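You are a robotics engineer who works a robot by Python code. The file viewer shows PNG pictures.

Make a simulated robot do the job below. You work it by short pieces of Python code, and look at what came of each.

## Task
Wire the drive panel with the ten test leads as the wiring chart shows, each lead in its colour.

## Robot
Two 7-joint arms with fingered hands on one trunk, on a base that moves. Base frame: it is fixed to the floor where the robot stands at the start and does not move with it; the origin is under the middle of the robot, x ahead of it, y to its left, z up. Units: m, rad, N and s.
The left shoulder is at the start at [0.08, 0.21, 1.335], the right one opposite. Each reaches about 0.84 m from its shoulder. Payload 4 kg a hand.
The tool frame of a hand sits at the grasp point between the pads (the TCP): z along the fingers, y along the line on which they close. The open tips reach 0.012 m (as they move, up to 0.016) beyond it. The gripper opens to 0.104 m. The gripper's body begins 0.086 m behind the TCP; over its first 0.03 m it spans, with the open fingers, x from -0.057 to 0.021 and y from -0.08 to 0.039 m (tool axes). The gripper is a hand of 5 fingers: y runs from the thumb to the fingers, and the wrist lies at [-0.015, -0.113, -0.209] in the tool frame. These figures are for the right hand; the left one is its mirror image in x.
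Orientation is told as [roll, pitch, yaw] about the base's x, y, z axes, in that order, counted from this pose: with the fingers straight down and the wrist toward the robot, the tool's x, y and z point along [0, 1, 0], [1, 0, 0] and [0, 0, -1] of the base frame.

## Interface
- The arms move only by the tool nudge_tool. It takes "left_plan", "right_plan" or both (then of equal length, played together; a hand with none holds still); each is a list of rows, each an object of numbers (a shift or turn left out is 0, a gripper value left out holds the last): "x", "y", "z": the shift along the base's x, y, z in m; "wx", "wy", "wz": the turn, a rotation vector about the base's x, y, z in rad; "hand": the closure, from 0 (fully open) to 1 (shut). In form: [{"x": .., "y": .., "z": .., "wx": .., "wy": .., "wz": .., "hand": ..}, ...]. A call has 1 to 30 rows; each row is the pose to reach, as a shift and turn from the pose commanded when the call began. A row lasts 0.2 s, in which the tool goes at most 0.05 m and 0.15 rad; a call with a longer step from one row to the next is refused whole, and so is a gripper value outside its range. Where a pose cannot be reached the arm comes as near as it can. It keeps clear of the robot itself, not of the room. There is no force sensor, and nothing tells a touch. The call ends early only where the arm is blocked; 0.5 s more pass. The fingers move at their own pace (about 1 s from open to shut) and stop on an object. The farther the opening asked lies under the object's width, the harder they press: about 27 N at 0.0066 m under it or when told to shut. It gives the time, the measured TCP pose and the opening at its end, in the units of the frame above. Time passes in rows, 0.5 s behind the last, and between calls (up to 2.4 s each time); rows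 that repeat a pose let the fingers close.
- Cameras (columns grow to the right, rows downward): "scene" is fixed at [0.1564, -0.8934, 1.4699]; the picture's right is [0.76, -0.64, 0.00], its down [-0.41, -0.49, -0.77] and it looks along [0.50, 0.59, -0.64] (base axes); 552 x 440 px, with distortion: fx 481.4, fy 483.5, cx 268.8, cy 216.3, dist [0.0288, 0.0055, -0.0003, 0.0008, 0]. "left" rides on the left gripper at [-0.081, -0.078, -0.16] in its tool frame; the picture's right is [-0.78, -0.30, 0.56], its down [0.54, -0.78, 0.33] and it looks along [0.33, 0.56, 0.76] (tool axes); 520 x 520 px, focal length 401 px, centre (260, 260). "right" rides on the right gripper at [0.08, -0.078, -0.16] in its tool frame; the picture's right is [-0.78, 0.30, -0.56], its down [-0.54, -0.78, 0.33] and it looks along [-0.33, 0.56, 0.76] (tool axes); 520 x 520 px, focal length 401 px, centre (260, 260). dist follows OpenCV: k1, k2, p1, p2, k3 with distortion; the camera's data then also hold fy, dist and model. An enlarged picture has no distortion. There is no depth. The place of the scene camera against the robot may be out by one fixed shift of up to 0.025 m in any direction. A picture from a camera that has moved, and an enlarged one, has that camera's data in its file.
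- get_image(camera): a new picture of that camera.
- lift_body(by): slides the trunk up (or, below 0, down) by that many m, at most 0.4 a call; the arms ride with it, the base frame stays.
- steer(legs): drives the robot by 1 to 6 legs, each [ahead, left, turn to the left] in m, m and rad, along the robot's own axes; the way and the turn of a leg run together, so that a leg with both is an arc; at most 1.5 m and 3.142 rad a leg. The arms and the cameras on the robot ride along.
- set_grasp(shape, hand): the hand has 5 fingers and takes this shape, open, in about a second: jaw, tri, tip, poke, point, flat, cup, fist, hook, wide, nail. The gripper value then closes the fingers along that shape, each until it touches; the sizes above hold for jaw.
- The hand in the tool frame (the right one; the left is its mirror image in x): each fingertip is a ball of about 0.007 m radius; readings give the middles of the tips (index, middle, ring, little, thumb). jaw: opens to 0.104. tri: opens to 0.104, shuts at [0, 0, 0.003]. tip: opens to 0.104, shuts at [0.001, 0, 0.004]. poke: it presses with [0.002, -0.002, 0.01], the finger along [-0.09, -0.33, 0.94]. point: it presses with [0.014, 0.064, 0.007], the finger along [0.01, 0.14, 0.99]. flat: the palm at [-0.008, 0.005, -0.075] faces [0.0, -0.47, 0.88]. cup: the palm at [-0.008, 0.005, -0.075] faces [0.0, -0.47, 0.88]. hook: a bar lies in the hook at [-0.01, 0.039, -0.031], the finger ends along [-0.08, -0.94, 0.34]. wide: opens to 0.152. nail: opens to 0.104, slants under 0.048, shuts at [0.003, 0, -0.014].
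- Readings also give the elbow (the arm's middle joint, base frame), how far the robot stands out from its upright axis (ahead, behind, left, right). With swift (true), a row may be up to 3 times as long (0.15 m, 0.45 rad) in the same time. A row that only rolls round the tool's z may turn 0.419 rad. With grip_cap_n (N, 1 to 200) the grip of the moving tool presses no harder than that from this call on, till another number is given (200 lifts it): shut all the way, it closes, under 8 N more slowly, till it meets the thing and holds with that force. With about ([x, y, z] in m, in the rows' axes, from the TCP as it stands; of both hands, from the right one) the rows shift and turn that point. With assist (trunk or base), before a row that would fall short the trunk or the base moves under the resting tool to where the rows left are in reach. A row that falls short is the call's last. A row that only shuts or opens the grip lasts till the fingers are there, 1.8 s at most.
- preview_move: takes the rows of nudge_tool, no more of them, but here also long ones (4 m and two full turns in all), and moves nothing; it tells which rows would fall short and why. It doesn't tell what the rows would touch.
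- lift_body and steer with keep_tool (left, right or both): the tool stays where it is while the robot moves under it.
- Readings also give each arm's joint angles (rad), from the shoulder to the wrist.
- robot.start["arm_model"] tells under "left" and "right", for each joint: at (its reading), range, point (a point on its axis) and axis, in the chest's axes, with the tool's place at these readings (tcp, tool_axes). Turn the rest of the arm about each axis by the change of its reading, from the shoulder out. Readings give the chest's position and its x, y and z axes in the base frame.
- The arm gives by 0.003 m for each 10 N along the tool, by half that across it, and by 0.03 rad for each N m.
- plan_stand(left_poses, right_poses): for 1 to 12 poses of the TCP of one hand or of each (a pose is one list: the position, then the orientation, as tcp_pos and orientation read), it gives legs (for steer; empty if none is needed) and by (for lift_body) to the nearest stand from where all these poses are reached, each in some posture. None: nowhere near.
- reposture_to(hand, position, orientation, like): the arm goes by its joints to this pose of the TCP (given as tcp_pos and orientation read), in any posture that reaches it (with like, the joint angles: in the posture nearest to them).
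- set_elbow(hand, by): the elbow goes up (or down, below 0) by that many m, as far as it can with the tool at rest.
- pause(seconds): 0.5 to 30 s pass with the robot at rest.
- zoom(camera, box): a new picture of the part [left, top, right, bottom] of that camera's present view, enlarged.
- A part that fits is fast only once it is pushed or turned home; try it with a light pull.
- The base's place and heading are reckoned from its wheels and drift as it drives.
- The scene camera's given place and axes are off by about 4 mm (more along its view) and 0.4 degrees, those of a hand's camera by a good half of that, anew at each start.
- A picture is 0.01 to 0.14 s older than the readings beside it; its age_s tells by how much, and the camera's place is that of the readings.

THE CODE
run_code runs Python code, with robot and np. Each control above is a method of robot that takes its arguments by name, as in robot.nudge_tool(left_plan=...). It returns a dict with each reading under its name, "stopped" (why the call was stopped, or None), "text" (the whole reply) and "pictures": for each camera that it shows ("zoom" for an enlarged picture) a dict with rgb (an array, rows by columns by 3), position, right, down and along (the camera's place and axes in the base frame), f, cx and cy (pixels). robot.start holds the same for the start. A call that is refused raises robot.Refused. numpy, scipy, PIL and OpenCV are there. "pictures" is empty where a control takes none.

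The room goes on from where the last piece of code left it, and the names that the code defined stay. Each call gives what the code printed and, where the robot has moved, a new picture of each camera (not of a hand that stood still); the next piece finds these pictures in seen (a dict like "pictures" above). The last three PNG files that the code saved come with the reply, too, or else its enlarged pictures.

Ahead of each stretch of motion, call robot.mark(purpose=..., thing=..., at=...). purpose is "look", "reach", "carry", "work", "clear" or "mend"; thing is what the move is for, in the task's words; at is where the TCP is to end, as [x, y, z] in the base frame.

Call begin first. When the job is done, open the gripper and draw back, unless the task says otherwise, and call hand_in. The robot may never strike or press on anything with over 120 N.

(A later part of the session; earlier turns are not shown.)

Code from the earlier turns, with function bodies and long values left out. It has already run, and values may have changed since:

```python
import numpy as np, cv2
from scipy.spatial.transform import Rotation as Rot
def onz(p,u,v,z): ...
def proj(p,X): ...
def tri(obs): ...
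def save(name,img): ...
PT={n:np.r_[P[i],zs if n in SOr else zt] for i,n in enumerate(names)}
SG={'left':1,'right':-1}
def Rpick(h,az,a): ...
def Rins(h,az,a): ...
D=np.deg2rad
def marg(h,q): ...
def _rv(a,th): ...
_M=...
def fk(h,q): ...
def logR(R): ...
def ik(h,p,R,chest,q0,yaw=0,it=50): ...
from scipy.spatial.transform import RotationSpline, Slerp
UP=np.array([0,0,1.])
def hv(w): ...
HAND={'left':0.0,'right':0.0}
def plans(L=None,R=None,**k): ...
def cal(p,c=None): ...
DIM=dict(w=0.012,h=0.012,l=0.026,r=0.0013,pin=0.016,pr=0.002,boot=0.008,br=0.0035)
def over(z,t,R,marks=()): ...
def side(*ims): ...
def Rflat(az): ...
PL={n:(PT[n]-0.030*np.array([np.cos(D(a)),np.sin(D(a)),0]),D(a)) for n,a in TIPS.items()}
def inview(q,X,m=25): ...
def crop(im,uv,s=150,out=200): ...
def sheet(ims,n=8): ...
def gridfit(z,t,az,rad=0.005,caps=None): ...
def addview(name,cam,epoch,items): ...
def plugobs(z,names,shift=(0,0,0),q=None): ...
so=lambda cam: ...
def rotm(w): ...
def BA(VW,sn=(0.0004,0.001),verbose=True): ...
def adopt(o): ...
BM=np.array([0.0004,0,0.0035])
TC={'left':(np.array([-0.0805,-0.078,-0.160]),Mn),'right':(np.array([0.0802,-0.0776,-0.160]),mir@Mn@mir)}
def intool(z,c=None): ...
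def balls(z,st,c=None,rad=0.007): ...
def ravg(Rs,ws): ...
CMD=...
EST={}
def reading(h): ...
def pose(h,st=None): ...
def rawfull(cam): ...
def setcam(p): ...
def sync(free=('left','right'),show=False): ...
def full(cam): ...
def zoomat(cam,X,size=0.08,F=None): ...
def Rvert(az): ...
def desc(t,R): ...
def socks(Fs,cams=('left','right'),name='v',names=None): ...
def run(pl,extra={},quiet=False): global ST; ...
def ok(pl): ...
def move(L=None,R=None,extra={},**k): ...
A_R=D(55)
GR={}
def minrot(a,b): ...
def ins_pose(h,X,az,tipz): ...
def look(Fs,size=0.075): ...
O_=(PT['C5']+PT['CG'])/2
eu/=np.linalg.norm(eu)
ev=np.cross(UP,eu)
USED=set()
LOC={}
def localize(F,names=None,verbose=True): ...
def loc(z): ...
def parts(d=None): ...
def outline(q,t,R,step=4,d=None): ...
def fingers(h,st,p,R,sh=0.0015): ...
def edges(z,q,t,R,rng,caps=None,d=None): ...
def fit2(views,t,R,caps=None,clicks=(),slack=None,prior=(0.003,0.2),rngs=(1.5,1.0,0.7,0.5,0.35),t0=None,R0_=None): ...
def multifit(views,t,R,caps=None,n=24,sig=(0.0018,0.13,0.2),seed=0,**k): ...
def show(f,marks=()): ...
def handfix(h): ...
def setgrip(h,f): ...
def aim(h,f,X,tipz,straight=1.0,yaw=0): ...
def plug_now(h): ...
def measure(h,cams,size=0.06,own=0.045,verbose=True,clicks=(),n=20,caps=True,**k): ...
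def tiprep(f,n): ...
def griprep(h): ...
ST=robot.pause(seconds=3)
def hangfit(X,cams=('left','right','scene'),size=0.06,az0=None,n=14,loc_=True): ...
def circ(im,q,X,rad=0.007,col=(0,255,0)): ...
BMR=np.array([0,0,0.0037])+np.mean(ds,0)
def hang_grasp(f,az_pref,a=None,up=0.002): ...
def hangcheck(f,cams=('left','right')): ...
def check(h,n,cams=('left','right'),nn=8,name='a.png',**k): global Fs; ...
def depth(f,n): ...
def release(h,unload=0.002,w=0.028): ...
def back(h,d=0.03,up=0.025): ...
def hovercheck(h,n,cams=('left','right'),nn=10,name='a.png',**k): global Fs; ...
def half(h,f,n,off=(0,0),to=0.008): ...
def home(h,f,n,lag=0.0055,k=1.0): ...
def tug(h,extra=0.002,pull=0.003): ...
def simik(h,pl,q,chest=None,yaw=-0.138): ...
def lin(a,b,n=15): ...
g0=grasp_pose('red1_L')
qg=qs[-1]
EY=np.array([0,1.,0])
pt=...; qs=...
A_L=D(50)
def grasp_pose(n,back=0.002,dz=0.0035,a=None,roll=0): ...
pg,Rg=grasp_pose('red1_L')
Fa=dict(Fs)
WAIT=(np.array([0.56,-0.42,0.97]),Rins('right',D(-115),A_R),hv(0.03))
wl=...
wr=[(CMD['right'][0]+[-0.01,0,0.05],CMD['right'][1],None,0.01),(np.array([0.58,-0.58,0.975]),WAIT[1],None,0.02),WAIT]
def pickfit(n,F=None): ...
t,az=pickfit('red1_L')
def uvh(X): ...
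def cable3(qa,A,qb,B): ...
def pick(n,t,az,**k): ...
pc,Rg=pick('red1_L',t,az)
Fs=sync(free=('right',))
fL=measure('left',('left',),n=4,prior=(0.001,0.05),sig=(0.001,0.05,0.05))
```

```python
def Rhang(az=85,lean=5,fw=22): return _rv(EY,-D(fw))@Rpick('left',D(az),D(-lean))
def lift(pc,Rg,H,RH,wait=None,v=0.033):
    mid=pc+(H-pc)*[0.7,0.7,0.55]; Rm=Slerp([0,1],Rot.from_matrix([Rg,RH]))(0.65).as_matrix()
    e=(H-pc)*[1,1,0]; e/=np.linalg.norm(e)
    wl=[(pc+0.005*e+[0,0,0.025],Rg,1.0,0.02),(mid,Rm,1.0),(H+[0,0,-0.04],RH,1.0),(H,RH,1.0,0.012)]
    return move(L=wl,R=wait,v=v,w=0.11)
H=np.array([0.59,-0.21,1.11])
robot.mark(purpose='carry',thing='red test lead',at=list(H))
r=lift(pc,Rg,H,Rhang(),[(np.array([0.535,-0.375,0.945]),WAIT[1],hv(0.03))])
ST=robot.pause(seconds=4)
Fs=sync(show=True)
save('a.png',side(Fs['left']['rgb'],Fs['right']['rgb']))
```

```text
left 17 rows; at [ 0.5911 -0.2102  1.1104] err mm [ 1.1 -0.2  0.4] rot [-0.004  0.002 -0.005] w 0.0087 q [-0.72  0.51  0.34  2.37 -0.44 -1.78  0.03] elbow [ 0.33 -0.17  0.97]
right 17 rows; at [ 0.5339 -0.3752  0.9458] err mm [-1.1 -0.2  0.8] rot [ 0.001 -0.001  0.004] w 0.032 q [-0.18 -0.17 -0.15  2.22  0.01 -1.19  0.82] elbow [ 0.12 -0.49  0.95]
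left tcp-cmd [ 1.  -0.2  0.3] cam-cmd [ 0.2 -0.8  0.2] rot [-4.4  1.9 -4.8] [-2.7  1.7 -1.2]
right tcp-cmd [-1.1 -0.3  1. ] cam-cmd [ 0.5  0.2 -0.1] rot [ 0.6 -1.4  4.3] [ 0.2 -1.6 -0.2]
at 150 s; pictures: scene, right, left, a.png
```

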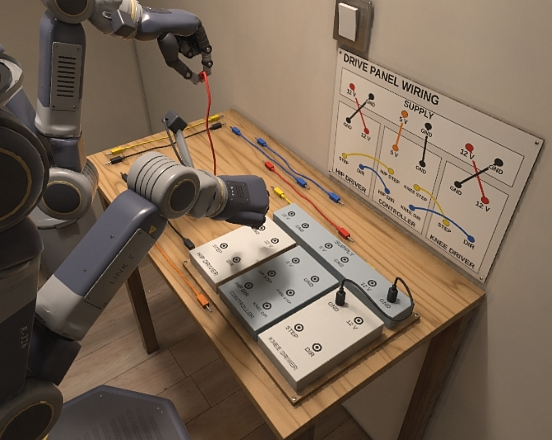

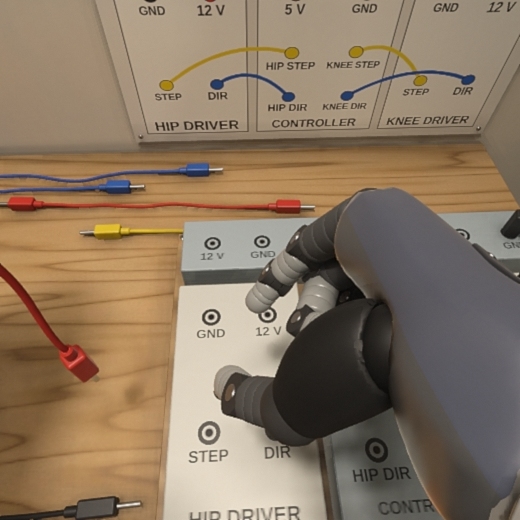

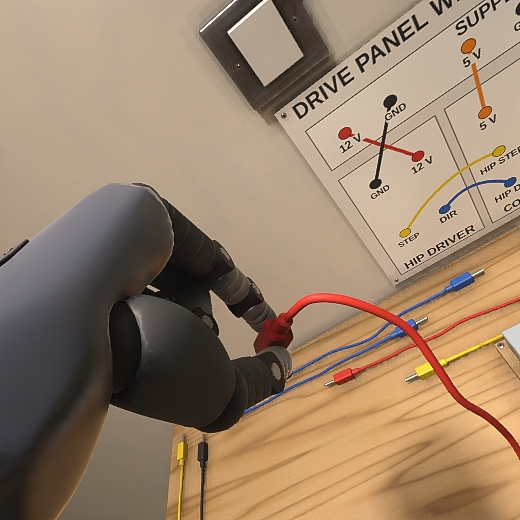

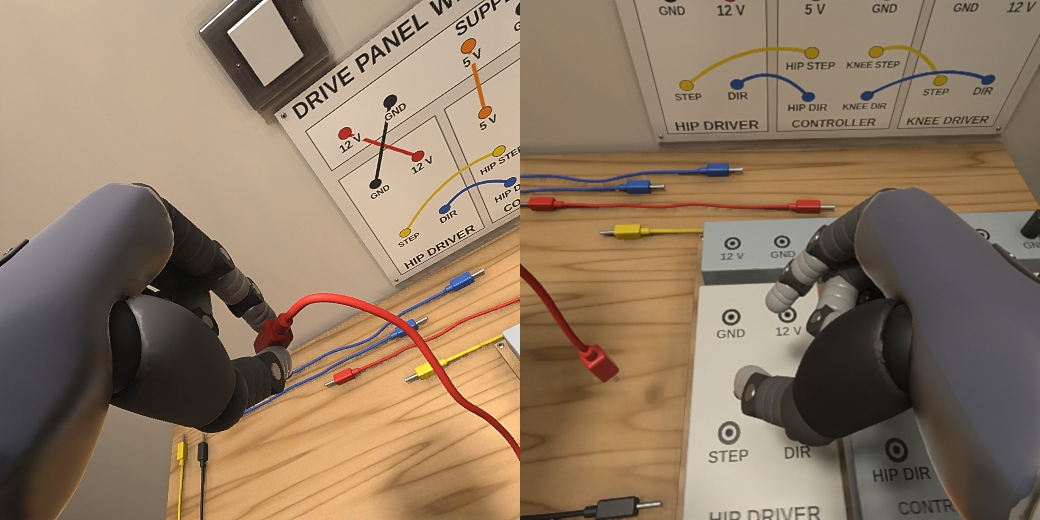

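```python
Fs=sync()
for c in ('left','right','scene'): localize(Fs[c])
g,G=GR['left']; GR['left']=(g,_rv(np.array([0,1.,0]),D(14))@G); griprep('left')
fL=measure('left',('left','scene'),n=16,sig=(0.002,0.15,0.15)); setgrip('left',fL); griprep('left'); save('a.png',show(fL))
print(np.array(ST['left_fingertips'])[[0,4]].ravel())
X=onz(cal(Fs['right']),79,363,0.90); print(X)
fH=hangfit(X,cams=('right',),loc_=False); save('b.png',show(fH))
```

```text
left no sockets
right 5 sockets; corr [ 1.1 -0.3 -0.  -0.1 -1.8 -0.3] rms mm 0.01
scene 17 sockets; corr [ 0.  -0.1  0.2 -0.1  0.1  0. ] rms mm 0.03
left in hand: centre mm [-0.5 -2.6  7.6] a 35.3 side 0.3 roll 0.3
  52 [(75, 119), (32, 98)] centre [ 0.5896 -0.2114  1.1036] pin dir [ 0.334  0.714 -0.615] tilt 52.0 face az 103.8 slack [-0.   0.   0.1 -0. ] sd [0.5 0.4 0.4]
  50 [(73, 118), (32, 98)] centre [ 0.5897 -0.2114  1.1036] pin dir [ 0.335  0.713 -0.616] tilt 52.0 face az 103.6 slack [-0.   0.   0.2  0. ] sd [0.5 0.4 0.4]
left in hand: centre mm [-0.9 -3.   5.9] a 38.9 side 1.0 roll 2.7
[-0.0013  0.0087  0.0044  0.     -0.0141  0.0027]
[ 0.5503 -0.278   0.9   ]
  65 [(105, 152)] centre [ 0.5522 -0.2781  0.8974] pin dir [ 0.016 -0.024 -1.   ] tilt 1.7 face az 34.8 slack [-0. -0.] sd [0.6 0.6 1.7]
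  65 [(105, 152)] centre [ 0.5521 -0.2782  0.8975] pin dir [ 0.016 -0.024 -1.   ] tilt 1.7 face az 34.8 slack [-0. -0.] sd [0.6 0.6 1.7]
  68 [(106, 152)] centre [ 0.5519 -0.2783  0.898 ] pin dir [ 0.017 -0.023 -1.   ] tilt 1.7 face az 35.2 slack [ 0. -0.] sd [0.7 0.6 1.7]
  67 [(105, 152)] centre [ 0.552  -0.2783  0.8978] pin dir [ 0.017 -0.024 -1.   ] tilt 1.7 face az 35.1 slack [ 0. -0.] sd [0.7 0.6 1.7]
  26 [(64, 150)] centre [ 0.5504 -0.2792  0.9011] pin dir [ 0.006  0.003 -1.   ] tilt 0.4 face az 49.2 slack [ 0. -0.] sd [0.8 0.8 2.1]
  26 [(64, 150)] centre [ 0.5504 -0.2792  0.901 ] pin dir [ 0.006  0.004 -1.   ] tilt 0.4 face az 49.3 slack [ 0. -0.] sd [0.8 0.8 2.1]
hanging: centre [ 0.5519 -0.2783  0.898 ] pin dir [ 0.017 -0.023 -1.   ] tilt 1.7 face az 35.2 [(106, 152)]
at 150 s; pictures: a.png, b.png
```

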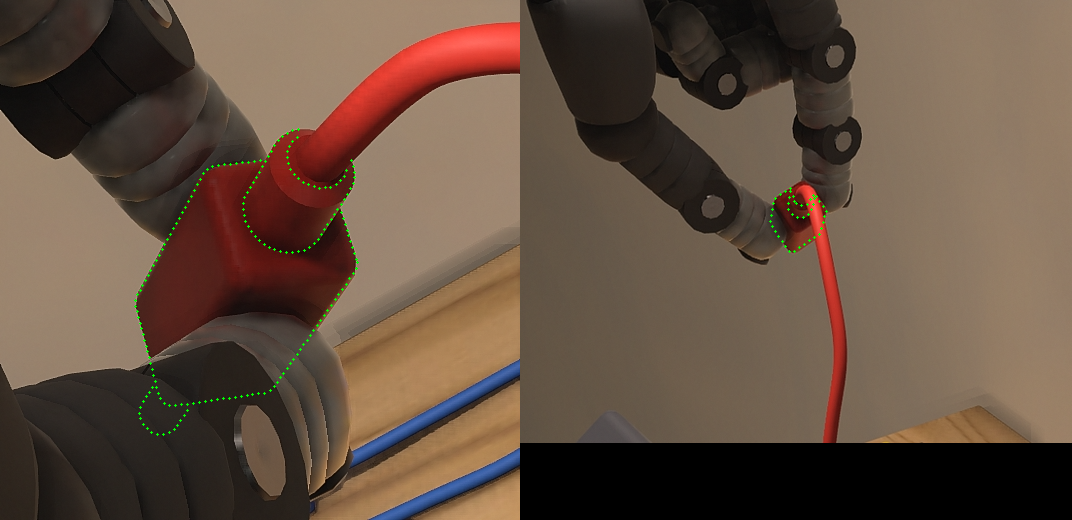

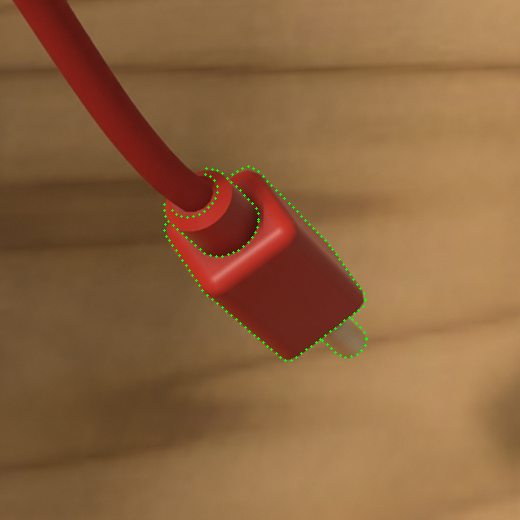

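```python
def approach(f,azp,out=0.022):
    pgr,Rgr,azr=hang_grasp(f,D(azp)); L=np.array([np.cos(azr),np.sin(azr),0]); print('grasp az %.0f'%np.rad2deg(azr),pgr)
    robot.mark(purpose='reach',thing='hanging plug of the test lead',at=list(pgr))
    return move(R=[(pgr+out*L+[0,0,0.003],Rgr,hv(0.03))],v=0.025)
def refit(f,keep=True,cams=('right',)):
    global Fs
    Fs=sync()
    for c in cams: localize(Fs[c],verbose=False)
    vs=[loc(zoomat(c,f['t'],0.055,Fs[c])) for c in cams if inview(cal(Fs[c]),f['t'],10)]
    old=[z for z in f['views'] if z['cam']=='right'] if keep else []
    f2=multifit(vs+old,f['t'],f['R'],fingers('right',ST,*EST['right']) if not old else None,n=8,sig=(0.0015,0.03,0.05),slack=[0.3]*len(vs)+[0.7]*len(old))
    p,R=handfix('right'); d=f2['t']-p-R@BMR; Lz=-R[:,2]*[1,1,0]; Lz/=np.linalg.norm(Lz)
    print('plug - ball mid mm: outward %.1f along pinch %.1f up %.1f'%(-d@Lz*1000,d@R[:,1]*1000,d[2]*1000)); save('a.png',show(f2)); return f2
r=approach(fH,-140)
fH2=refit(fH)
```

```text
grasp az -145 [ 0.5505 -0.2796  0.9025]
right 6 rows; at [ 0.5329 -0.292   0.9063] err mm [0.4 0.3 0.8] rot [ 0.001 -0.    -0.002] w 0.032 q [-0.46  0.06 -0.62  1.88 -0.79 -1.58  1.96] elbow [ 0.2  -0.49  0.94]
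  131 [(101, 135), (103, 152)] centre [ 0.5533 -0.2771  0.8946] pin dir [ 0.011 -0.031 -0.999] tilt 1.9 face az 34.6 slack [ 0.   0.  -0.  -0.1] sd [0.2 0.2 0.4]
  129 [(100, 135), (102, 152)] centre [ 0.5533 -0.2771  0.8946] pin dir [ 0.011 -0.031 -0.999] tilt 1.9 face az 34.5 slack [ 0.   0.  -0.1 -0.1] sd [0.2 0.2 0.4]
plug - ball mid mm: outward 24.8 along pinch -0.5 up -8.9
at 151 s; pictures: scene, right, a.png
```

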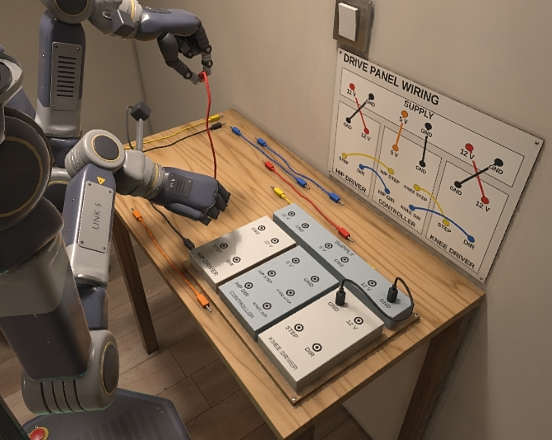

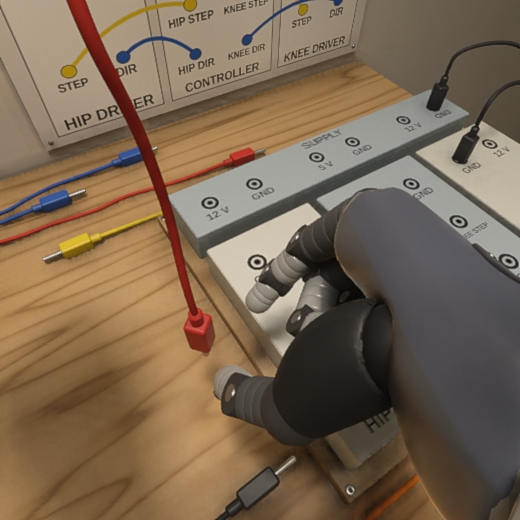

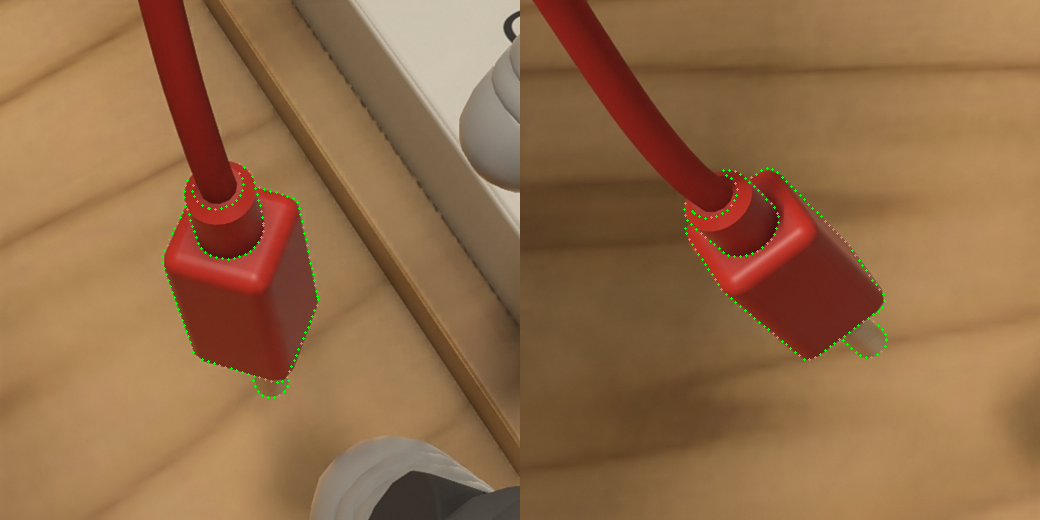

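```python
def take(f,azp,inw=0.0007):
    pgr,Rgr,azr=hang_grasp(f,D(azp)); L=np.array([np.cos(azr),np.sin(azr),0]); pgr=pgr-inw*L
    pl=plans(R=[(pgr,Rgr,hv(0.03))],v=0.011,ease=False)
    if not ok(pl): raise RuntimeError('reach')
    pl['right']+=[(pgr,Rgr,hv(0.03)),(pgr,Rgr,1.0)]
    ph,_=handfix('right'); pt=pgr-CMD['right'][0]+ph
    r=run(pl,extra=dict(grip_cap_n=10)); print(np.array(r['right_fingertips'])[[0,4]].ravel())
    GR['right']=(Rgr.T@(f['t']-pt)+[0,-0.002,0.0005],Rgr.T@f['R'])
r=take(fH2,-140)
Fs=sync(); localize(Fs['right'],verbose=False); localize(Fs['scene'],verbose=False)
fR=measure('right',('right',),n=10,prior=(0.0012,0.08),sig=(0.001,0.06,0.08)); setgrip('right',fR); griprep('right')
zsc=loc(zoomat('scene',PT['K12']+[0.02,0,0.02],0.15,Fs['scene']))
save('a.png',side(show(fR),zsc['rgb']))
```

```text
right 5 rows; at [ 0.5542 -0.2769  0.9008] err mm [1.  0.5 2. ] rot [0.003 0.003 0.002] w 0.0112 q [-0.48  0.16 -0.61  1.77 -0.74 -1.59  1.99] elbow [ 0.22 -0.49  0.95]
[ 0.0013  0.0103  0.0032 -0.0004 -0.011   0.0026]
  36 [(62, 102)] centre [ 0.5526 -0.2764  0.8944] pin dir [-0.011 -0.024 -1.   ] tilt 1.5 face az 36.3 slack [ 0. -0.] sd [0.8 0.7 0.9]
  34 [(60, 102)] centre [ 0.5525 -0.2764  0.8943] pin dir [-0.016 -0.021 -1.   ] tilt 1.5 face az 36.4 slack [ 0. -0.] sd [0.9 0.8 0.9]
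right in hand: centre mm [-2.6 -2.3  3.6] a 54.2 side -0.9 roll 1.6
at 154 s; pictures: scene, right, a.png
```

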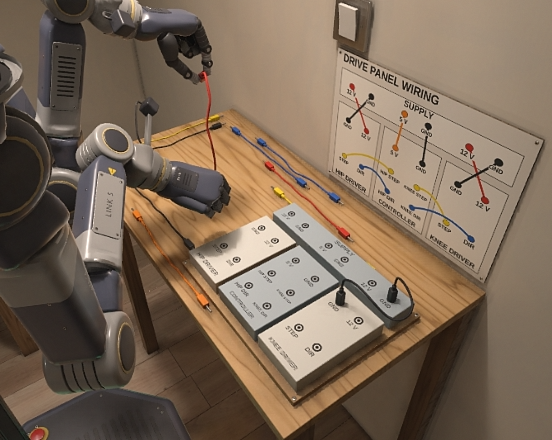

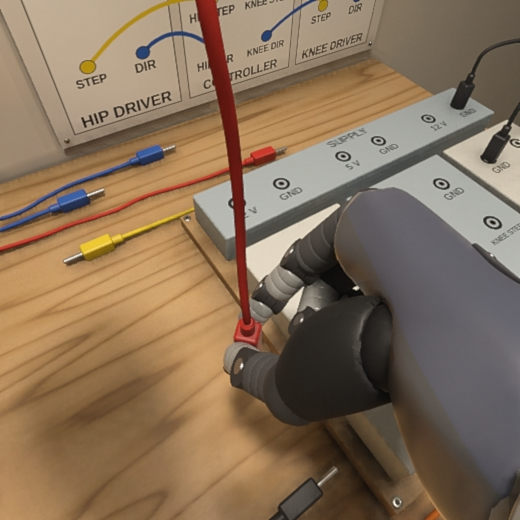

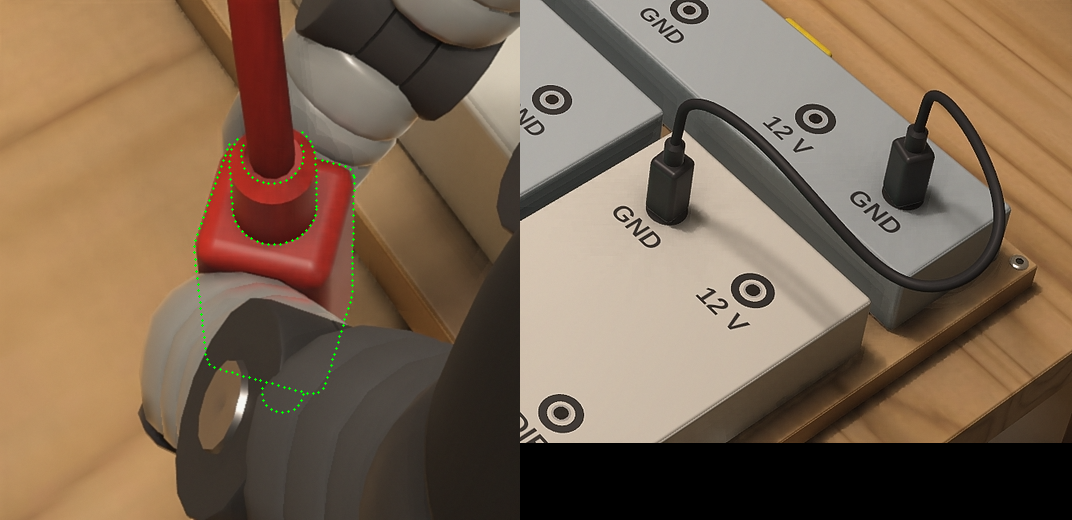

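```python
A=[(678,125),(686,105),(705,104),(735,120),(770,155),(805,195),(845,243),(880,272),(920,286),(960,279),(990,252),(999,210),(988,160),(965,122),(935,96),(922,112)]
A=[(u-520,v) for u,v in A]
cb1=cable3(zsc['q'],A[2:-1],Fa['left']['q'],[(275,285),(300,262),(340,252),(385,249),(430,262),(458,290),(458,340),(440,385),(410,410),(370,443),(330,482),(295,517),(270,545)][::-1])
cb2=cable3(zsc['q'],A[2:-1],Fa['right']['q'],[(114,298),(112,288),(130,290),(160,310),(183,335),(190,365),(185,395),(160,412),(120,414),(60,404),(2,395),(-30,392)][::-1])
```

```text
[100.   2.  61.] [113.   3.  64.] [128.   5.  60.] [145.   6.  56.] [162.   8.  47.] [175.  12.  42.] [186.  18.  43.] [194.  27.  48.] [195.  37.  54.] [187.  50.  59.] [172.  61.  61.] [149.  78.  48.] [140.  71.  57.] 
[99.  4. 56.] [113.   3.  65.] [128.   6.  59.] [142.   8.  52.] [160.  11.  42.] [173.  14.  40.] [187.  17.  44.] [196.  22.  54.] [184.  56.  30.] [184.  55.  52.] [173.  60.  62.] [155.  68.  60.] [144.  67.  62.]
at 154 s; pictures: none, as the robot has not moved
```

```python
def handcaps(h,p,R,w=0.0):
    s=np.array([SG[h],1,1]); o=np.array([0,w,0])
    ch=[([(0,.011,.004)+o,(0,.024,-.012)+o*.8,(-.003,.034,-.036)+o*.4,(-.002,.034,-.077)],[.0072,.0082,.009]),
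        ([(0,-.012,.003)-o,(0,-.026,-.014)-o*.8,(0,-.04,-.05)-o*.4,(0,-.027,-.088)],[.008,.0095,.016]),
        ([(.014,.034,-.075),(.013,.035,-.032),(.011,.008,-.028),(.009,-.004,-.047)],[.009,.008,.007]),
        ([(.03,.03,-.076),(.029,.03,-.036),(.027,.004,-.034),(.025,-.007,-.054)],[.009,.008,.007]),
        ([(.046,.022,-.08),(.044,.024,-.047),(.041,.003,-.044),(.036,-.007,-.062)],[.009,.008,.007]),
        ([(-.006,.025,-.085),(-.002,-.05,-.125)],[.016]),([(.042,.012,-.088),(.034,-.05,-.125)],[.016]),([(.018,.02,-.088),(.015,-.05,-.125)],[.016]),
        ([(.015,-.062,-.14),(.015,-.113,-.209)],[.042]),([(-.086,-.086,-.171),(-.087,-.088,-.175)],[.02])]
    out=[]
    for pts,rs in ch:
        P=[p+R@(np.array(x)*s) for x in pts]; out+=[(P[i],P[i+1],rs[i]) for i in range(len(rs))]
    return out
def sph(caps,n=6):
    return np.array([np.r_[a+t*(b-a),r] for a,b,r in caps for t in np.linspace(0,1,n)])
def clear(A,B):
    d=np.linalg.norm(A[:,None,:3]-B[None,:,:3],axis=-1)-A[:,None,3]-B[None,:,3]; return d.min()
def plugsph(names): return np.array([np.r_[PT[n]+[0,0,z],r] for n in names for z,r in ((.006,.0075),(.013,.0075),(.02,.0075),(.03,.004),(.038,.002),(.045,.002))]) if names else np.zeros((1,4))
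def camof(h,p,R):
    t,M=TC[h]; M=R@M; return dict(position=p+R@t,right=M[:,0],down=M[:,1],along=M[:,2],f=401.2,cx=260,cy=260)
def sight(q,X,S):
    o=q['position']; d=X-o; L=np.linalg.norm(d); d=d/L; k=np.clip((S[:,:3]-o)@d,0,L); far=np.linalg.norm(S[:,:3]-o,axis=1)>0.03
    return (np.linalg.norm(o+k[:,None]*d-S[:,:3],axis=1)-S[:,3])[far].min()
def azscan(h,n,azs,others=None):
    S=plugsph([x for x in (others if others is not None else USED) if x!=n])
    for az in azs:
        p,R=ins_pose(h,PT[n],D(az),-0.017); A=sph(handcaps(h,p,R,0.007)); q,e,pt=ik(h,p,R,np.array(ST['chest position']),ST[h+'_joint angles'],yaw=-0.138)
        print(' az',az,'plugs %.0f mm, panel %.0f mm, reach %.3f/%.2f'%(clear(A,S)*1000,((A[12:,2]-A[12:,3]).min()-PT[n][2])*1000,e,marg(h,q)))
def observer(h,n,azi,cands,top=4,held=True):
    """poses of the other hand from which its camera sees hand h's pin over socket n"""
    ob='left' if h=='right' else 'right'; pi,Ri=ins_pose(h,PT[n],D(azi),0.004); A=sph(handcaps(h,pi,Ri)); S=plugsph([x for x in USED if x!=n]); out=[]
    for du,dv,dz,az in cands:
        X=PT[n]+du*eu+dv*ev
        p,R=ins_pose(ob,X,D(az),dz) if held else (X+[0,0,dz+0.03],Rins(ob,D(az),A_R))
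        B=sph(handcaps(ob,p,R)); q=camof(ob,p,R); al=np.r_[A,B,S]
        uv=np.array([proj(q,PT[n]+[0,0,z]) for z in (0,0.045)]); mg=min(uv.min(),(520-uv).min())
        vis=[sight(q,PT[n]+[0,0,z],al) for z in (0.004,0.012,0.02)]
        d=PT[n]-q['position']; el=np.rad2deg(np.arcsin(-d[2]/np.linalg.norm(d)))
        sc=min(vis[0],0.006)*1000+min(vis[1],0.004)*700+min(vis[2],0.003)*300+min(mg-25,0)*0.3+min(clear(A,B)-0.035,0)*500+min(clear(B,S)-0.02,0)*500-max(el-55,0)*0.2
        out.append((sc,(du,dv,dz,az),np.round(np.array(vis)*1000),round(mg),round(clear(A,B),3),round(clear(B,S),3),round(el),p,R))
    out.sort(key=lambda x:-x[0])
    for o in out[:top]: print('  %.1f'%o[0],*o[1:7])
    return out
import itertools
azscan('right','K12',(-120,-135,-150,-165,-180)); azscan('left','S12c',(60,75,90,105),USED|{'K12'})
for azi in (-150,-165):
    print(azi); ob=observer('right','K12',azi,itertools.product((-0.08,-0.10,-0.12,-0.14),(-0.03,0,0.03,0.06),(0.03,0.05,0.07),(55,70,85,100)))
```

```text
az -120 plugs 22 mm, panel 5 mm, reach 0.000/0.80
 az -135 plugs 18 mm, panel 5 mm, reach 0.000/0.79
 az -150 plugs 15 mm, panel 5 mm, reach 0.000/0.72
 az -165 plugs 10 mm, panel 5 mm, reach 0.000/0.72
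 az -180 plugs 3 mm, panel 5 mm, reach 0.000/0.77
 az 60 plugs 27 mm, panel 1 mm, reach 0.000/0.46
 az 75 plugs 32 mm, panel 1 mm, reach 0.000/0.74
 az 90 plugs 29 mm, panel 1 mm, reach 0.000/0.86
 az 105 plugs 18 mm, panel 1 mm, reach 0.000/0.85
-150
  8.2 (-0.1, 0.06, 0.03, 55) [ 7.  3. -1.] 79 0.101 0.074 47
  8.1 (-0.12, 0.06, 0.03, 55) [ 5.  4. -0.] 68 0.117 0.09 45
  8.0 (-0.12, 0.06, 0.05, 55) [ 6.  3. -1.] 86 0.12 0.095 47
  7.7 (-0.14, 0.06, 0.03, 55) [ 5.  5. -0.] 57 0.134 0.107 42
-165
  7.1 (-0.14, -0.03, 0.03, 70) [ 8.  3. -3.] 119 0.093 0.087 42
  7.0 (-0.14, -0.03, 0.03, 55) [ 7.  3. -3.] 161 0.089 0.084 42
  7.0 (-0.14, -0.03, 0.03, 85) [ 7.  3. -3.] 79 0.094 0.091 43
  6.6 (-0.14, 0.06, 0.03, 55) [ 5.  3. -2.] 57 0.128 0.107 42
at 154 s; pictures: none, as the robot has not moved
```

```python
print(np.array(ST['left_fingertips']))
def P(u,v,h=0): return O_+u*eu+v*ev+[0,0,h]
def carryinfo(pl,S=None):
    S=plugsph(USED) if S is None else S; o=[]
    for a,b in zip(pl['left'],pl['right']):
        A=sph(handcaps('left',a[0],a[1])); B=sph(handcaps('right',b[0],b[1])); bo=[]
        for h,x in (('left',a),('right',b)):
            if GR.get(h) is not None:
                g,G=GR[h]; bo.append(x[0]+x[1]@(g-0.0215*G[:,0])); T=np.array([np.r_[x[0]+x[1]@(g+s*G[:,0]),r_] for s,r_ in ((0,.007),(.012,.007),(.027,.002))])
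                if h=='left': A=np.r_[A,T]
                else: B=np.r_[B,T]
        o.append((np.linalg.norm(bo[0]-bo[1]) if len(bo)==2 else 0,clear(A,B),clear(A,S),clear(B,S),(A[:,2]-A[:,3]).min()-O_[2],(B[:,2]-B[:,3]).min()-O_[2]))
    o=np.array(o); print('boots apart %.3f..%.3f; hands %.3f; plugs L %.3f R %.3f; over panel L %.3f R %.3f'%(o[:,0].min(),o[:,0].max(),*o[:,1:].min(0)))
pR,RR1=ins_pose('right',PT['K12'],D(-155),0.007)
pL,RL1=ins_pose('left',PT['K12']-0.12*eu+0.05*ev,D(62),0.04)
wr=[(ins_pose('right',P(-0.08,-0.05),D(-150),0.045)[0],CMD['right'][1],1.0),(ins_pose('right',P(0.08,-0.05),D(-155),0.03)[0],RR1,1.0),(ins_pose('right',P(0.133,-0.03),D(-155),0.01)[0],RR1,1.0,0.02),(pR,RR1,1.0,0.012)]
wl=[(np.array([0.61,-0.30,1.03]),Rhang(78,25,10),1.0),(pL+[-0.005,0.05,0.035],RL1,1.0),(pL+[0,0.008,0.005],RL1,1.0,0.02),(pL,RL1,1.0,0.005)]
pl=plans(L=wl,R=wr,v=0.032); carryinfo(pl); print(ok(pl))
```

```text
[[-0.0013  0.0087  0.0044]
 [ 0.0088 -0.0021 -0.0554]
 [ 0.0242 -0.0052 -0.0624]
 [ 0.0363 -0.0058 -0.0689]
 [ 0.     -0.0141  0.0027]]
boots apart 0.134..0.203; hands 0.039; plugs L 0.083 R 0.022; over panel L 0.040 R 0.007
True
at 154 s; pictures: scene
```

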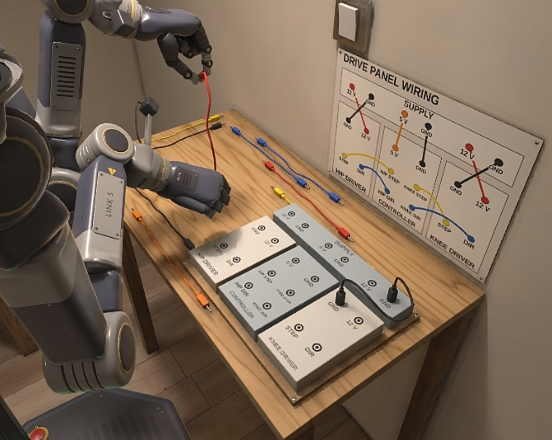

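```python
robot.mark(purpose='carry',thing='red test lead to knee driver 12 V',at=list(pR))
r=run(pl)
fR=hovercheck('right','K12',nn=16)
```

```text
left 17 rows; at [ 0.645  -0.5029  0.9141] err mm [-0.3 -0.1  0.5] rot [0.003 0.001 0.001] w 0.0084 q [-0.73  0.63  0.58  1.12  0.57 -1.1  -0.01] elbow [ 0.35 -0.2   0.99]
right 17 rows; at [ 0.5802 -0.6233  0.8828] err mm [-1.6  0.2  0.7] rot [-0.002  0.001 -0.002] w 0.0111 q [ 0.04 -0.1   0.19  1.92 -0.1  -0.95  1.01] elbow [ 0.14 -0.47  0.95]
sockets seen {'left': 3, 'right': 2} tips [ 0.0013  0.0103  0.0032 -0.0004 -0.011   0.0026]
  86 [(99, 154), (51, 101)] centre [ 0.5814 -0.6236  0.8747] pin dir [ 0.033 -0.001 -0.999] tilt 1.9 face az 28.8 slack [-0.  0.  0. -0.] sd [0.2 0.3 0.3]
  86 [(98, 153), (51, 100)] centre [ 0.5814 -0.6236  0.8747] pin dir [ 0.032 -0.001 -0.999] tilt 1.9 face az 28.6 slack [-0.  0.  0. -0.] sd [0.2 0.3 0.3]
tip - K12 mm [ 1.5 -2.1  4.1] tilt 1.9
right in hand: centre mm [-3.4 -1.1  6. ] a 55.9 side -0.1 roll 3.9
at 159 s; pictures: scene, right, left, a.png
```

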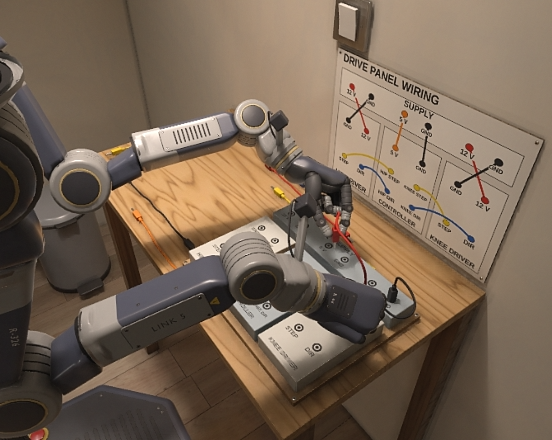

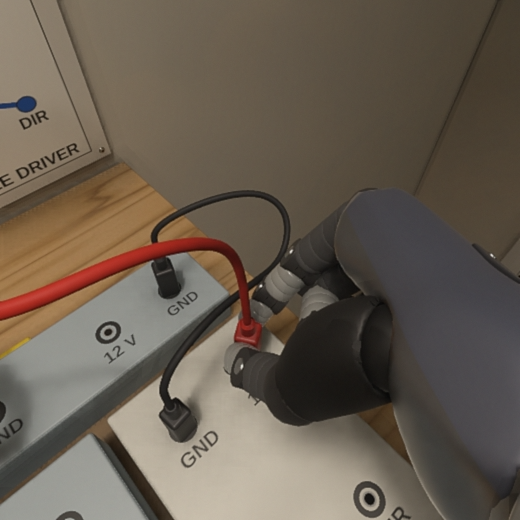

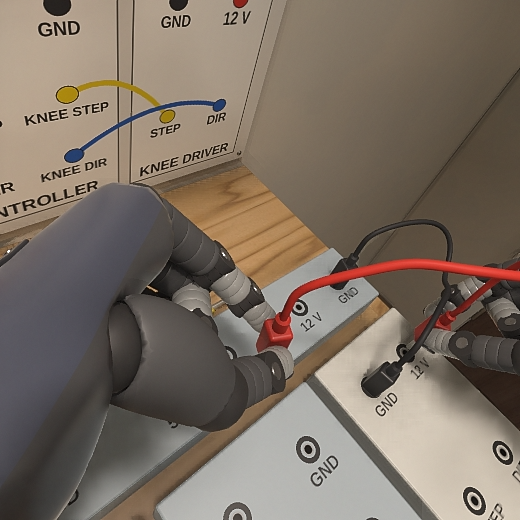

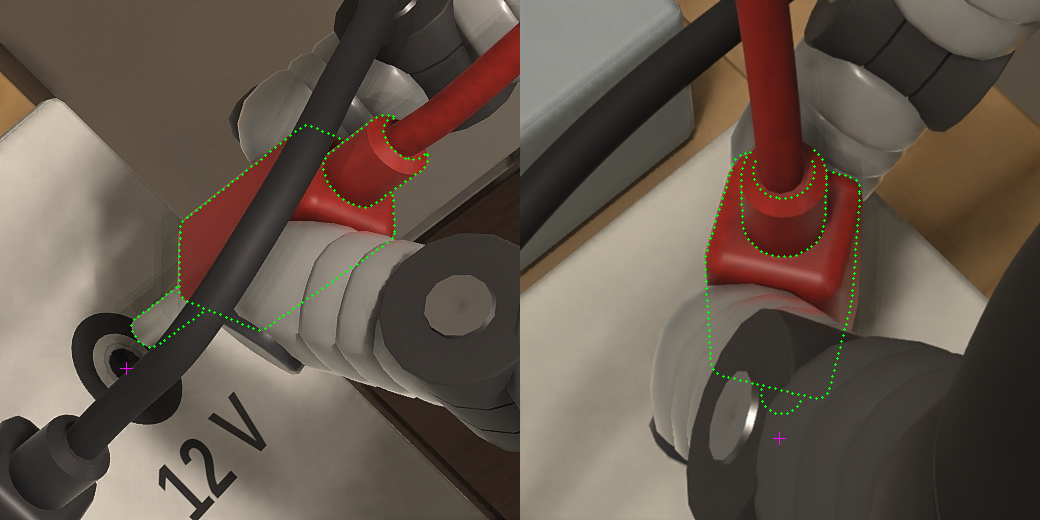

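```python
def half(h,f,n,off=(0,0),to=0.008,straight=1.0):
    p1,R1=aim(h,f,PT[n]+[off[0],off[1],0],0.0015,straight=straight)
    robot.mark(purpose='work',thing='plug into socket '+n,at=list(p1+[0,0,-0.018]))
    return run({h:[(p1,R1,1.0),(p1+[0,0,-0.0005],R1,1.0)]+[(p1+[0,0,-d],R1,1.0) for d in np.linspace(0,to+0.0015,4)[1:]]})
r=half('right',fR,'K12')
fR=check('right','K12')
```

```text
right 5 rows; at [ 0.5802 -0.6216  0.8728] err mm [-1.1 -0.   2.8] rot [ 0.001 -0.004 -0.002] w 0.0112 q [ 0.04 -0.1   0.18  1.9  -0.11 -0.96  1.01] elbow [ 0.14 -0.47  0.95]
hand - cmd mm [-0.2 -0.9  2.3] tips [ 0.0013  0.0103  0.0032 -0.0004 -0.011   0.0026]
  61 [(69, 147), (56, 106)] centre [ 0.581  -0.6213  0.866 ] pin dir [-0.008  0.002 -1.   ] tilt 0.5 face az 25.5 slack [-0.1  0.   0.1 -0. ] sd [0.2 0.4 0.3]
  18 [(51, 147), (30, 103)] centre [ 0.581  -0.6215  0.8647] pin dir [-0.013 -0.022 -1.   ] tilt 1.4 face az 28.7 slack [-0. -0.  0. -0.] sd [0.2 0.5 0.4]
tip - K12 mm [-0.   0.3 -4.6] tilt 0.5
right in hand: centre mm [-3.2 -1.1  5.5] a 55.3 side -0.4 roll 0.5
at 160 s; pictures: scene, right, a.png
```

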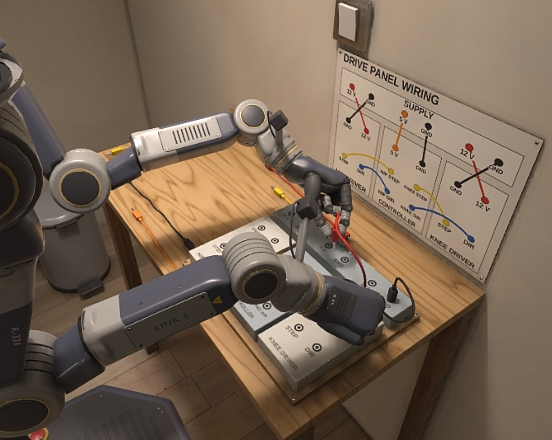

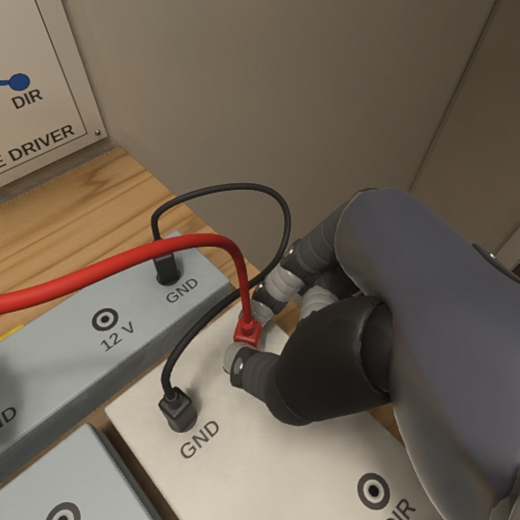

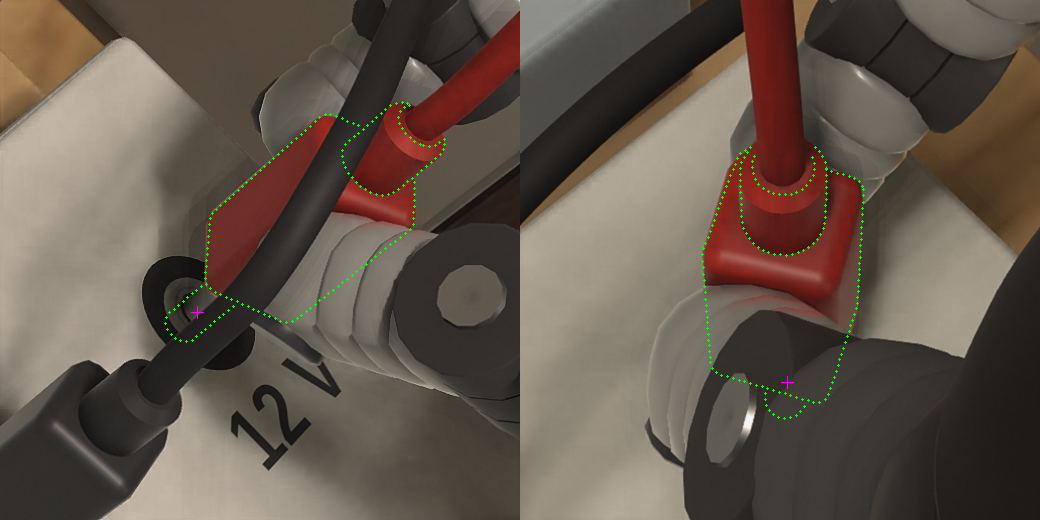

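```python
r=home('right',fR,'K12',lag=0.0075)
fR=check('right','K12'); depth(fR,'K12');
```

```text
side mm [-0.2 -0.2 -0. ] down mm 16.8
right 6 rows; at [ 0.58   -0.6206  0.8606] err mm [-1.1  1.2  7.3] rot [-0.002 -0.014 -0.003] w 0.0118 q [ 0.04 -0.11  0.18  1.86 -0.12 -0.9   1.02] elbow [ 0.14 -0.47  0.95]
hand - cmd mm [ 0.3 -0.9  6.8] tips [ 0.0013  0.0103  0.0032  0.0018 -0.0104  0.0012]
  20 [(43, 146), (39, 103)] centre [ 0.5818 -0.622   0.854 ] pin dir [-0.078  0.016 -0.997] tilt 4.6 face az 25.0 slack [ 0.  -0.1  0.   0.1] sd [0.2 0.4 0.4]
  16 [(55, 146), (24, 105)] centre [ 0.5816 -0.622   0.8545] pin dir [-0.007 -0.    -1.   ] tilt 0.4 face az 25.5 slack [ 0.  -0.1 -0.   0.1] sd [0.3 0.5 0.4]
tip - K12 mm [ -1.3   0.  -16.6] tilt 4.6
right in hand: centre mm [-2.9 -0.6  5.4] a 51.6 side -3.3 roll 0.1
gap mm per view [-0.2  1.7]
at 162 s; pictures: scene, right, a.png
```

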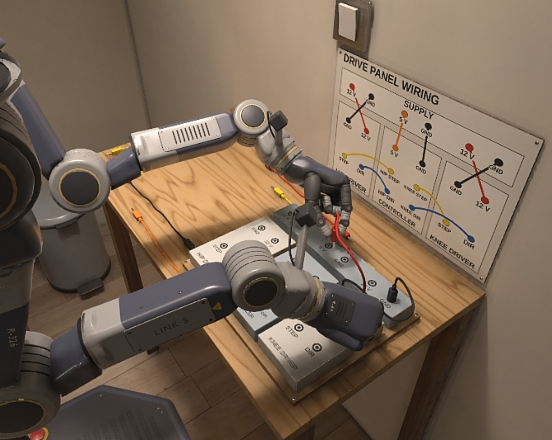

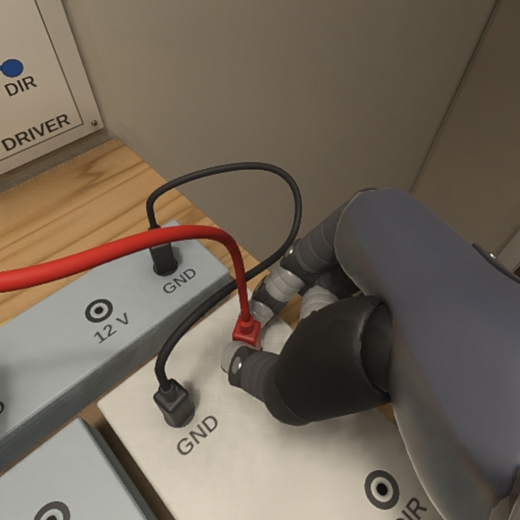

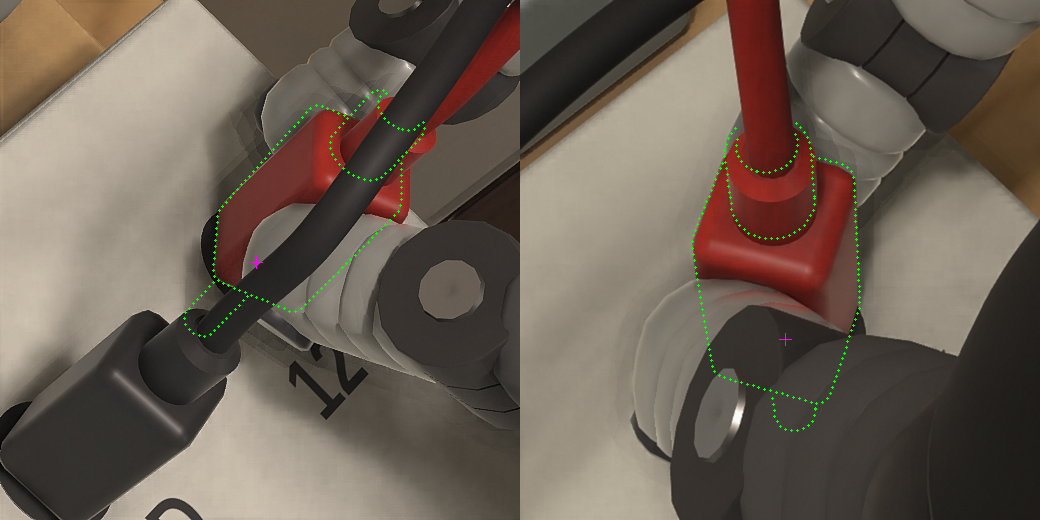

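```python
def seatfit(n,cams=('left','right'),hand=None,az0=None,name='a.png',gaps=(0,0.0015,0.003,0.005),size=0.055,quiet=False):
    X=PT[n]+[0,0,DIM['l']/2]; vs=[loc(zoomat(c,X+[0,0,0.003],size,Fs[c])) for c in cams if inview(cal(Fs[c]),X,8)]
    caps=fingers(hand,ST,*EST[hand]) if hand else None; out=[]
    if az0 is None and hand: R=plug_now(hand)[1]; az0=np.rad2deg(np.arctan2(R[1,2],R[0,2]))
    for gp in gaps:
        for az in ((az0-6,az0+6) if az0 is not None else range(0,90,15)):
            out.append(fit2(vs,X+[0,0,gp],Rvert(D(az)),caps,slack=[0.8 if z['cam']=='scene' else 0.4 for z in vs],prior=(np.array([0.0001,0.0001,0.004]),np.array([0.005,0.005,0.3])),rngs=(1.2,0.8,0.5,0.35)))
    out.sort(key=lambda f:-f['score']); f=out[0]
    print(n,'gap mm',[(round((g['t'][2]-X[2])*1000,1),round(g['score'])) for g in out[:3]],f['sc'],'slack',np.round(f['S'].ravel(),1))
    if name: save(name,show(f))
    return f
def tugcheck(h,n,cams=('left','right'),**k):
    global Fs
    tug(h,**k); Fs=sync(free=[x for x in ('left','right') if x!=h])
    for c in cams: localize(Fs[c],verbose=False)
    print('hand - cmd mm',np.round((handfix(h)[0]-CMD[h][0])*1000,1),'tips',np.array(ST[h+'_fingertips'])[[0,4]].ravel())
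    return seatfit(n,cams,h)
f=tugcheck('right','K12')
f=seatfit('KG',name='b.png'); f=seatfit('SGc',name='c.png')
```

```text
right 4 rows; at [ 0.5804 -0.6227  0.8622] err mm [-0.9 -0.1 -0.9] rot [ 0.002  0.001 -0.004] w 0.0114 q [ 0.04 -0.1   0.18  1.88 -0.11 -0.93  1.02] elbow [ 0.14 -0.47  0.95]
hand - cmd mm [-0.2 -0.3 -1.5] tips [ 0.0013  0.0103  0.0032  0.0005 -0.0104  0.0018]
K12 gap mm [(np.float64(1.1), 57), (np.float64(1.1), 56), (np.float64(1.1), 56)] [(65, 149), (55, 99)] slack [-0.2 -0.1 -0.  -0.1]
KG gap mm [(np.float64(1.1), 85), (np.float64(1.1), 85), (np.float64(1.1), 85)] [(91, 162), (66, 125)] slack [-0.1  0.  -0.1  0.1]
SGc gap mm [(np.float64(0.6), 54), (np.float64(0.6), 48), (np.float64(0.6), 48)] [(81, 165), (55, 159)] slack [ 0.1 -0.1  0.1  0.2]
at 163 s; pictures: scene, a.png, b.png, c.png
```

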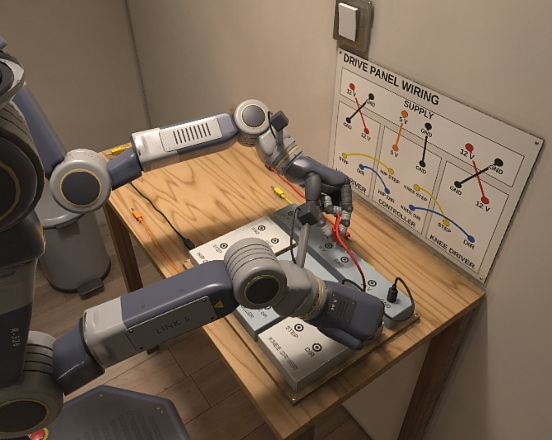

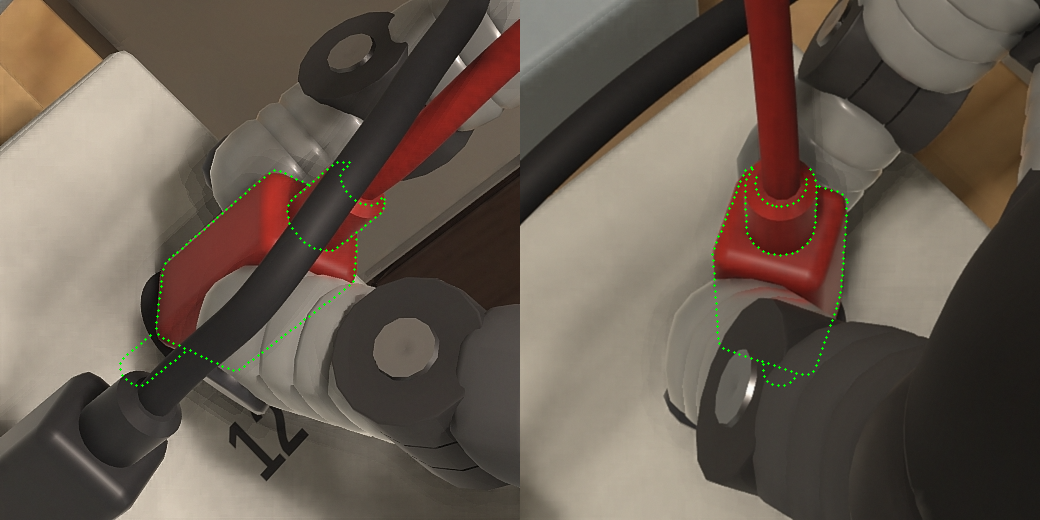

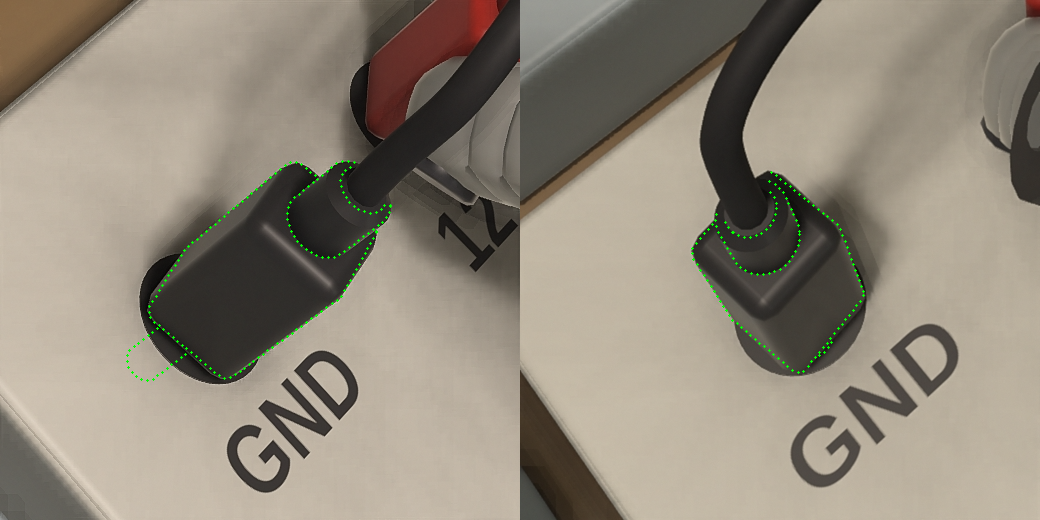

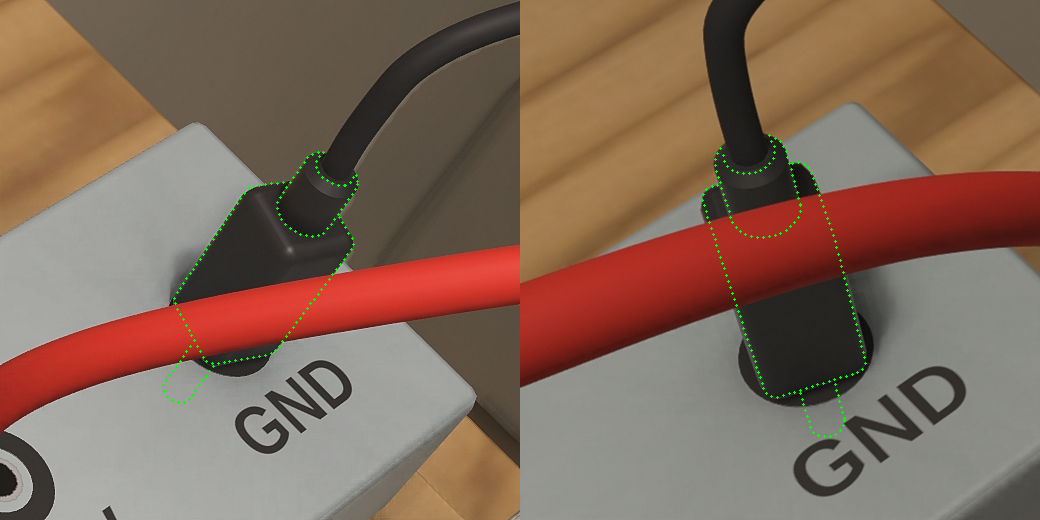

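```python
USED.add('K12')
fL=measure('left',('left','scene'),n=12); setgrip('left',fL); griprep('left'); save('a.png',show(fL))
gr=GR['right']; GR['right']=None
ob=observer('left','S12c',75,itertools.product((0.04,0.07,0.10,0.13),(-0.10,-0.07,-0.04,0.0),(0.05,0.07,0.09),(-160,-140,-120,-100)),held=False,top=8)
```

```text
87 [(66, 112), (90, 166)] centre [ 0.6401 -0.5061  0.9099] pin dir [-0.052 -0.049 -0.997] tilt 4.1 face az 60.6 slack [-0.   0.   0.1  0.2] sd [0.3 0.3 0.5]
  86 [(71, 113), (85, 164)] centre [ 0.6402 -0.506   0.9099] pin dir [-0.05  -0.047 -0.998] tilt 3.9 face az 60.4 slack [-0.   0.   0.1  0.2] sd [0.3 0.3 0.4]
left in hand: centre mm [-1.  -2.8  6.4] a 42.9 side -0.3 roll 1.5
  9.7 (0.13, -0.1, 0.05, -100) [12.  8.  4.] 107 0.146 0.083 48
  9.7 (0.13, -0.1, 0.07, -100) [11.  7.  4.] 115 0.153 0.091 50
  9.7 (0.13, -0.1, 0.09, -100) [11.  7.  3.] 122 0.161 0.103 52
  9.7 (0.13, -0.07, 0.05, -100) [12.  8.  4.] 89 0.134 0.08 51
  9.7 (0.13, -0.07, 0.07, -100) [11.  7.  4.] 98 0.141 0.089 53
  9.7 (0.13, -0.07, 0.09, -100) [10.  7.  3.] 106 0.15 0.101 55
  9.7 (0.13, -0.04, 0.05, -100) [12.  8.  4.] 68 0.126 0.082 53
  9.7 (0.13, -0.07, 0.05, -120) [10.  6.  3.] 30 0.137 0.076 53
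at 163 s; pictures: a.png
```

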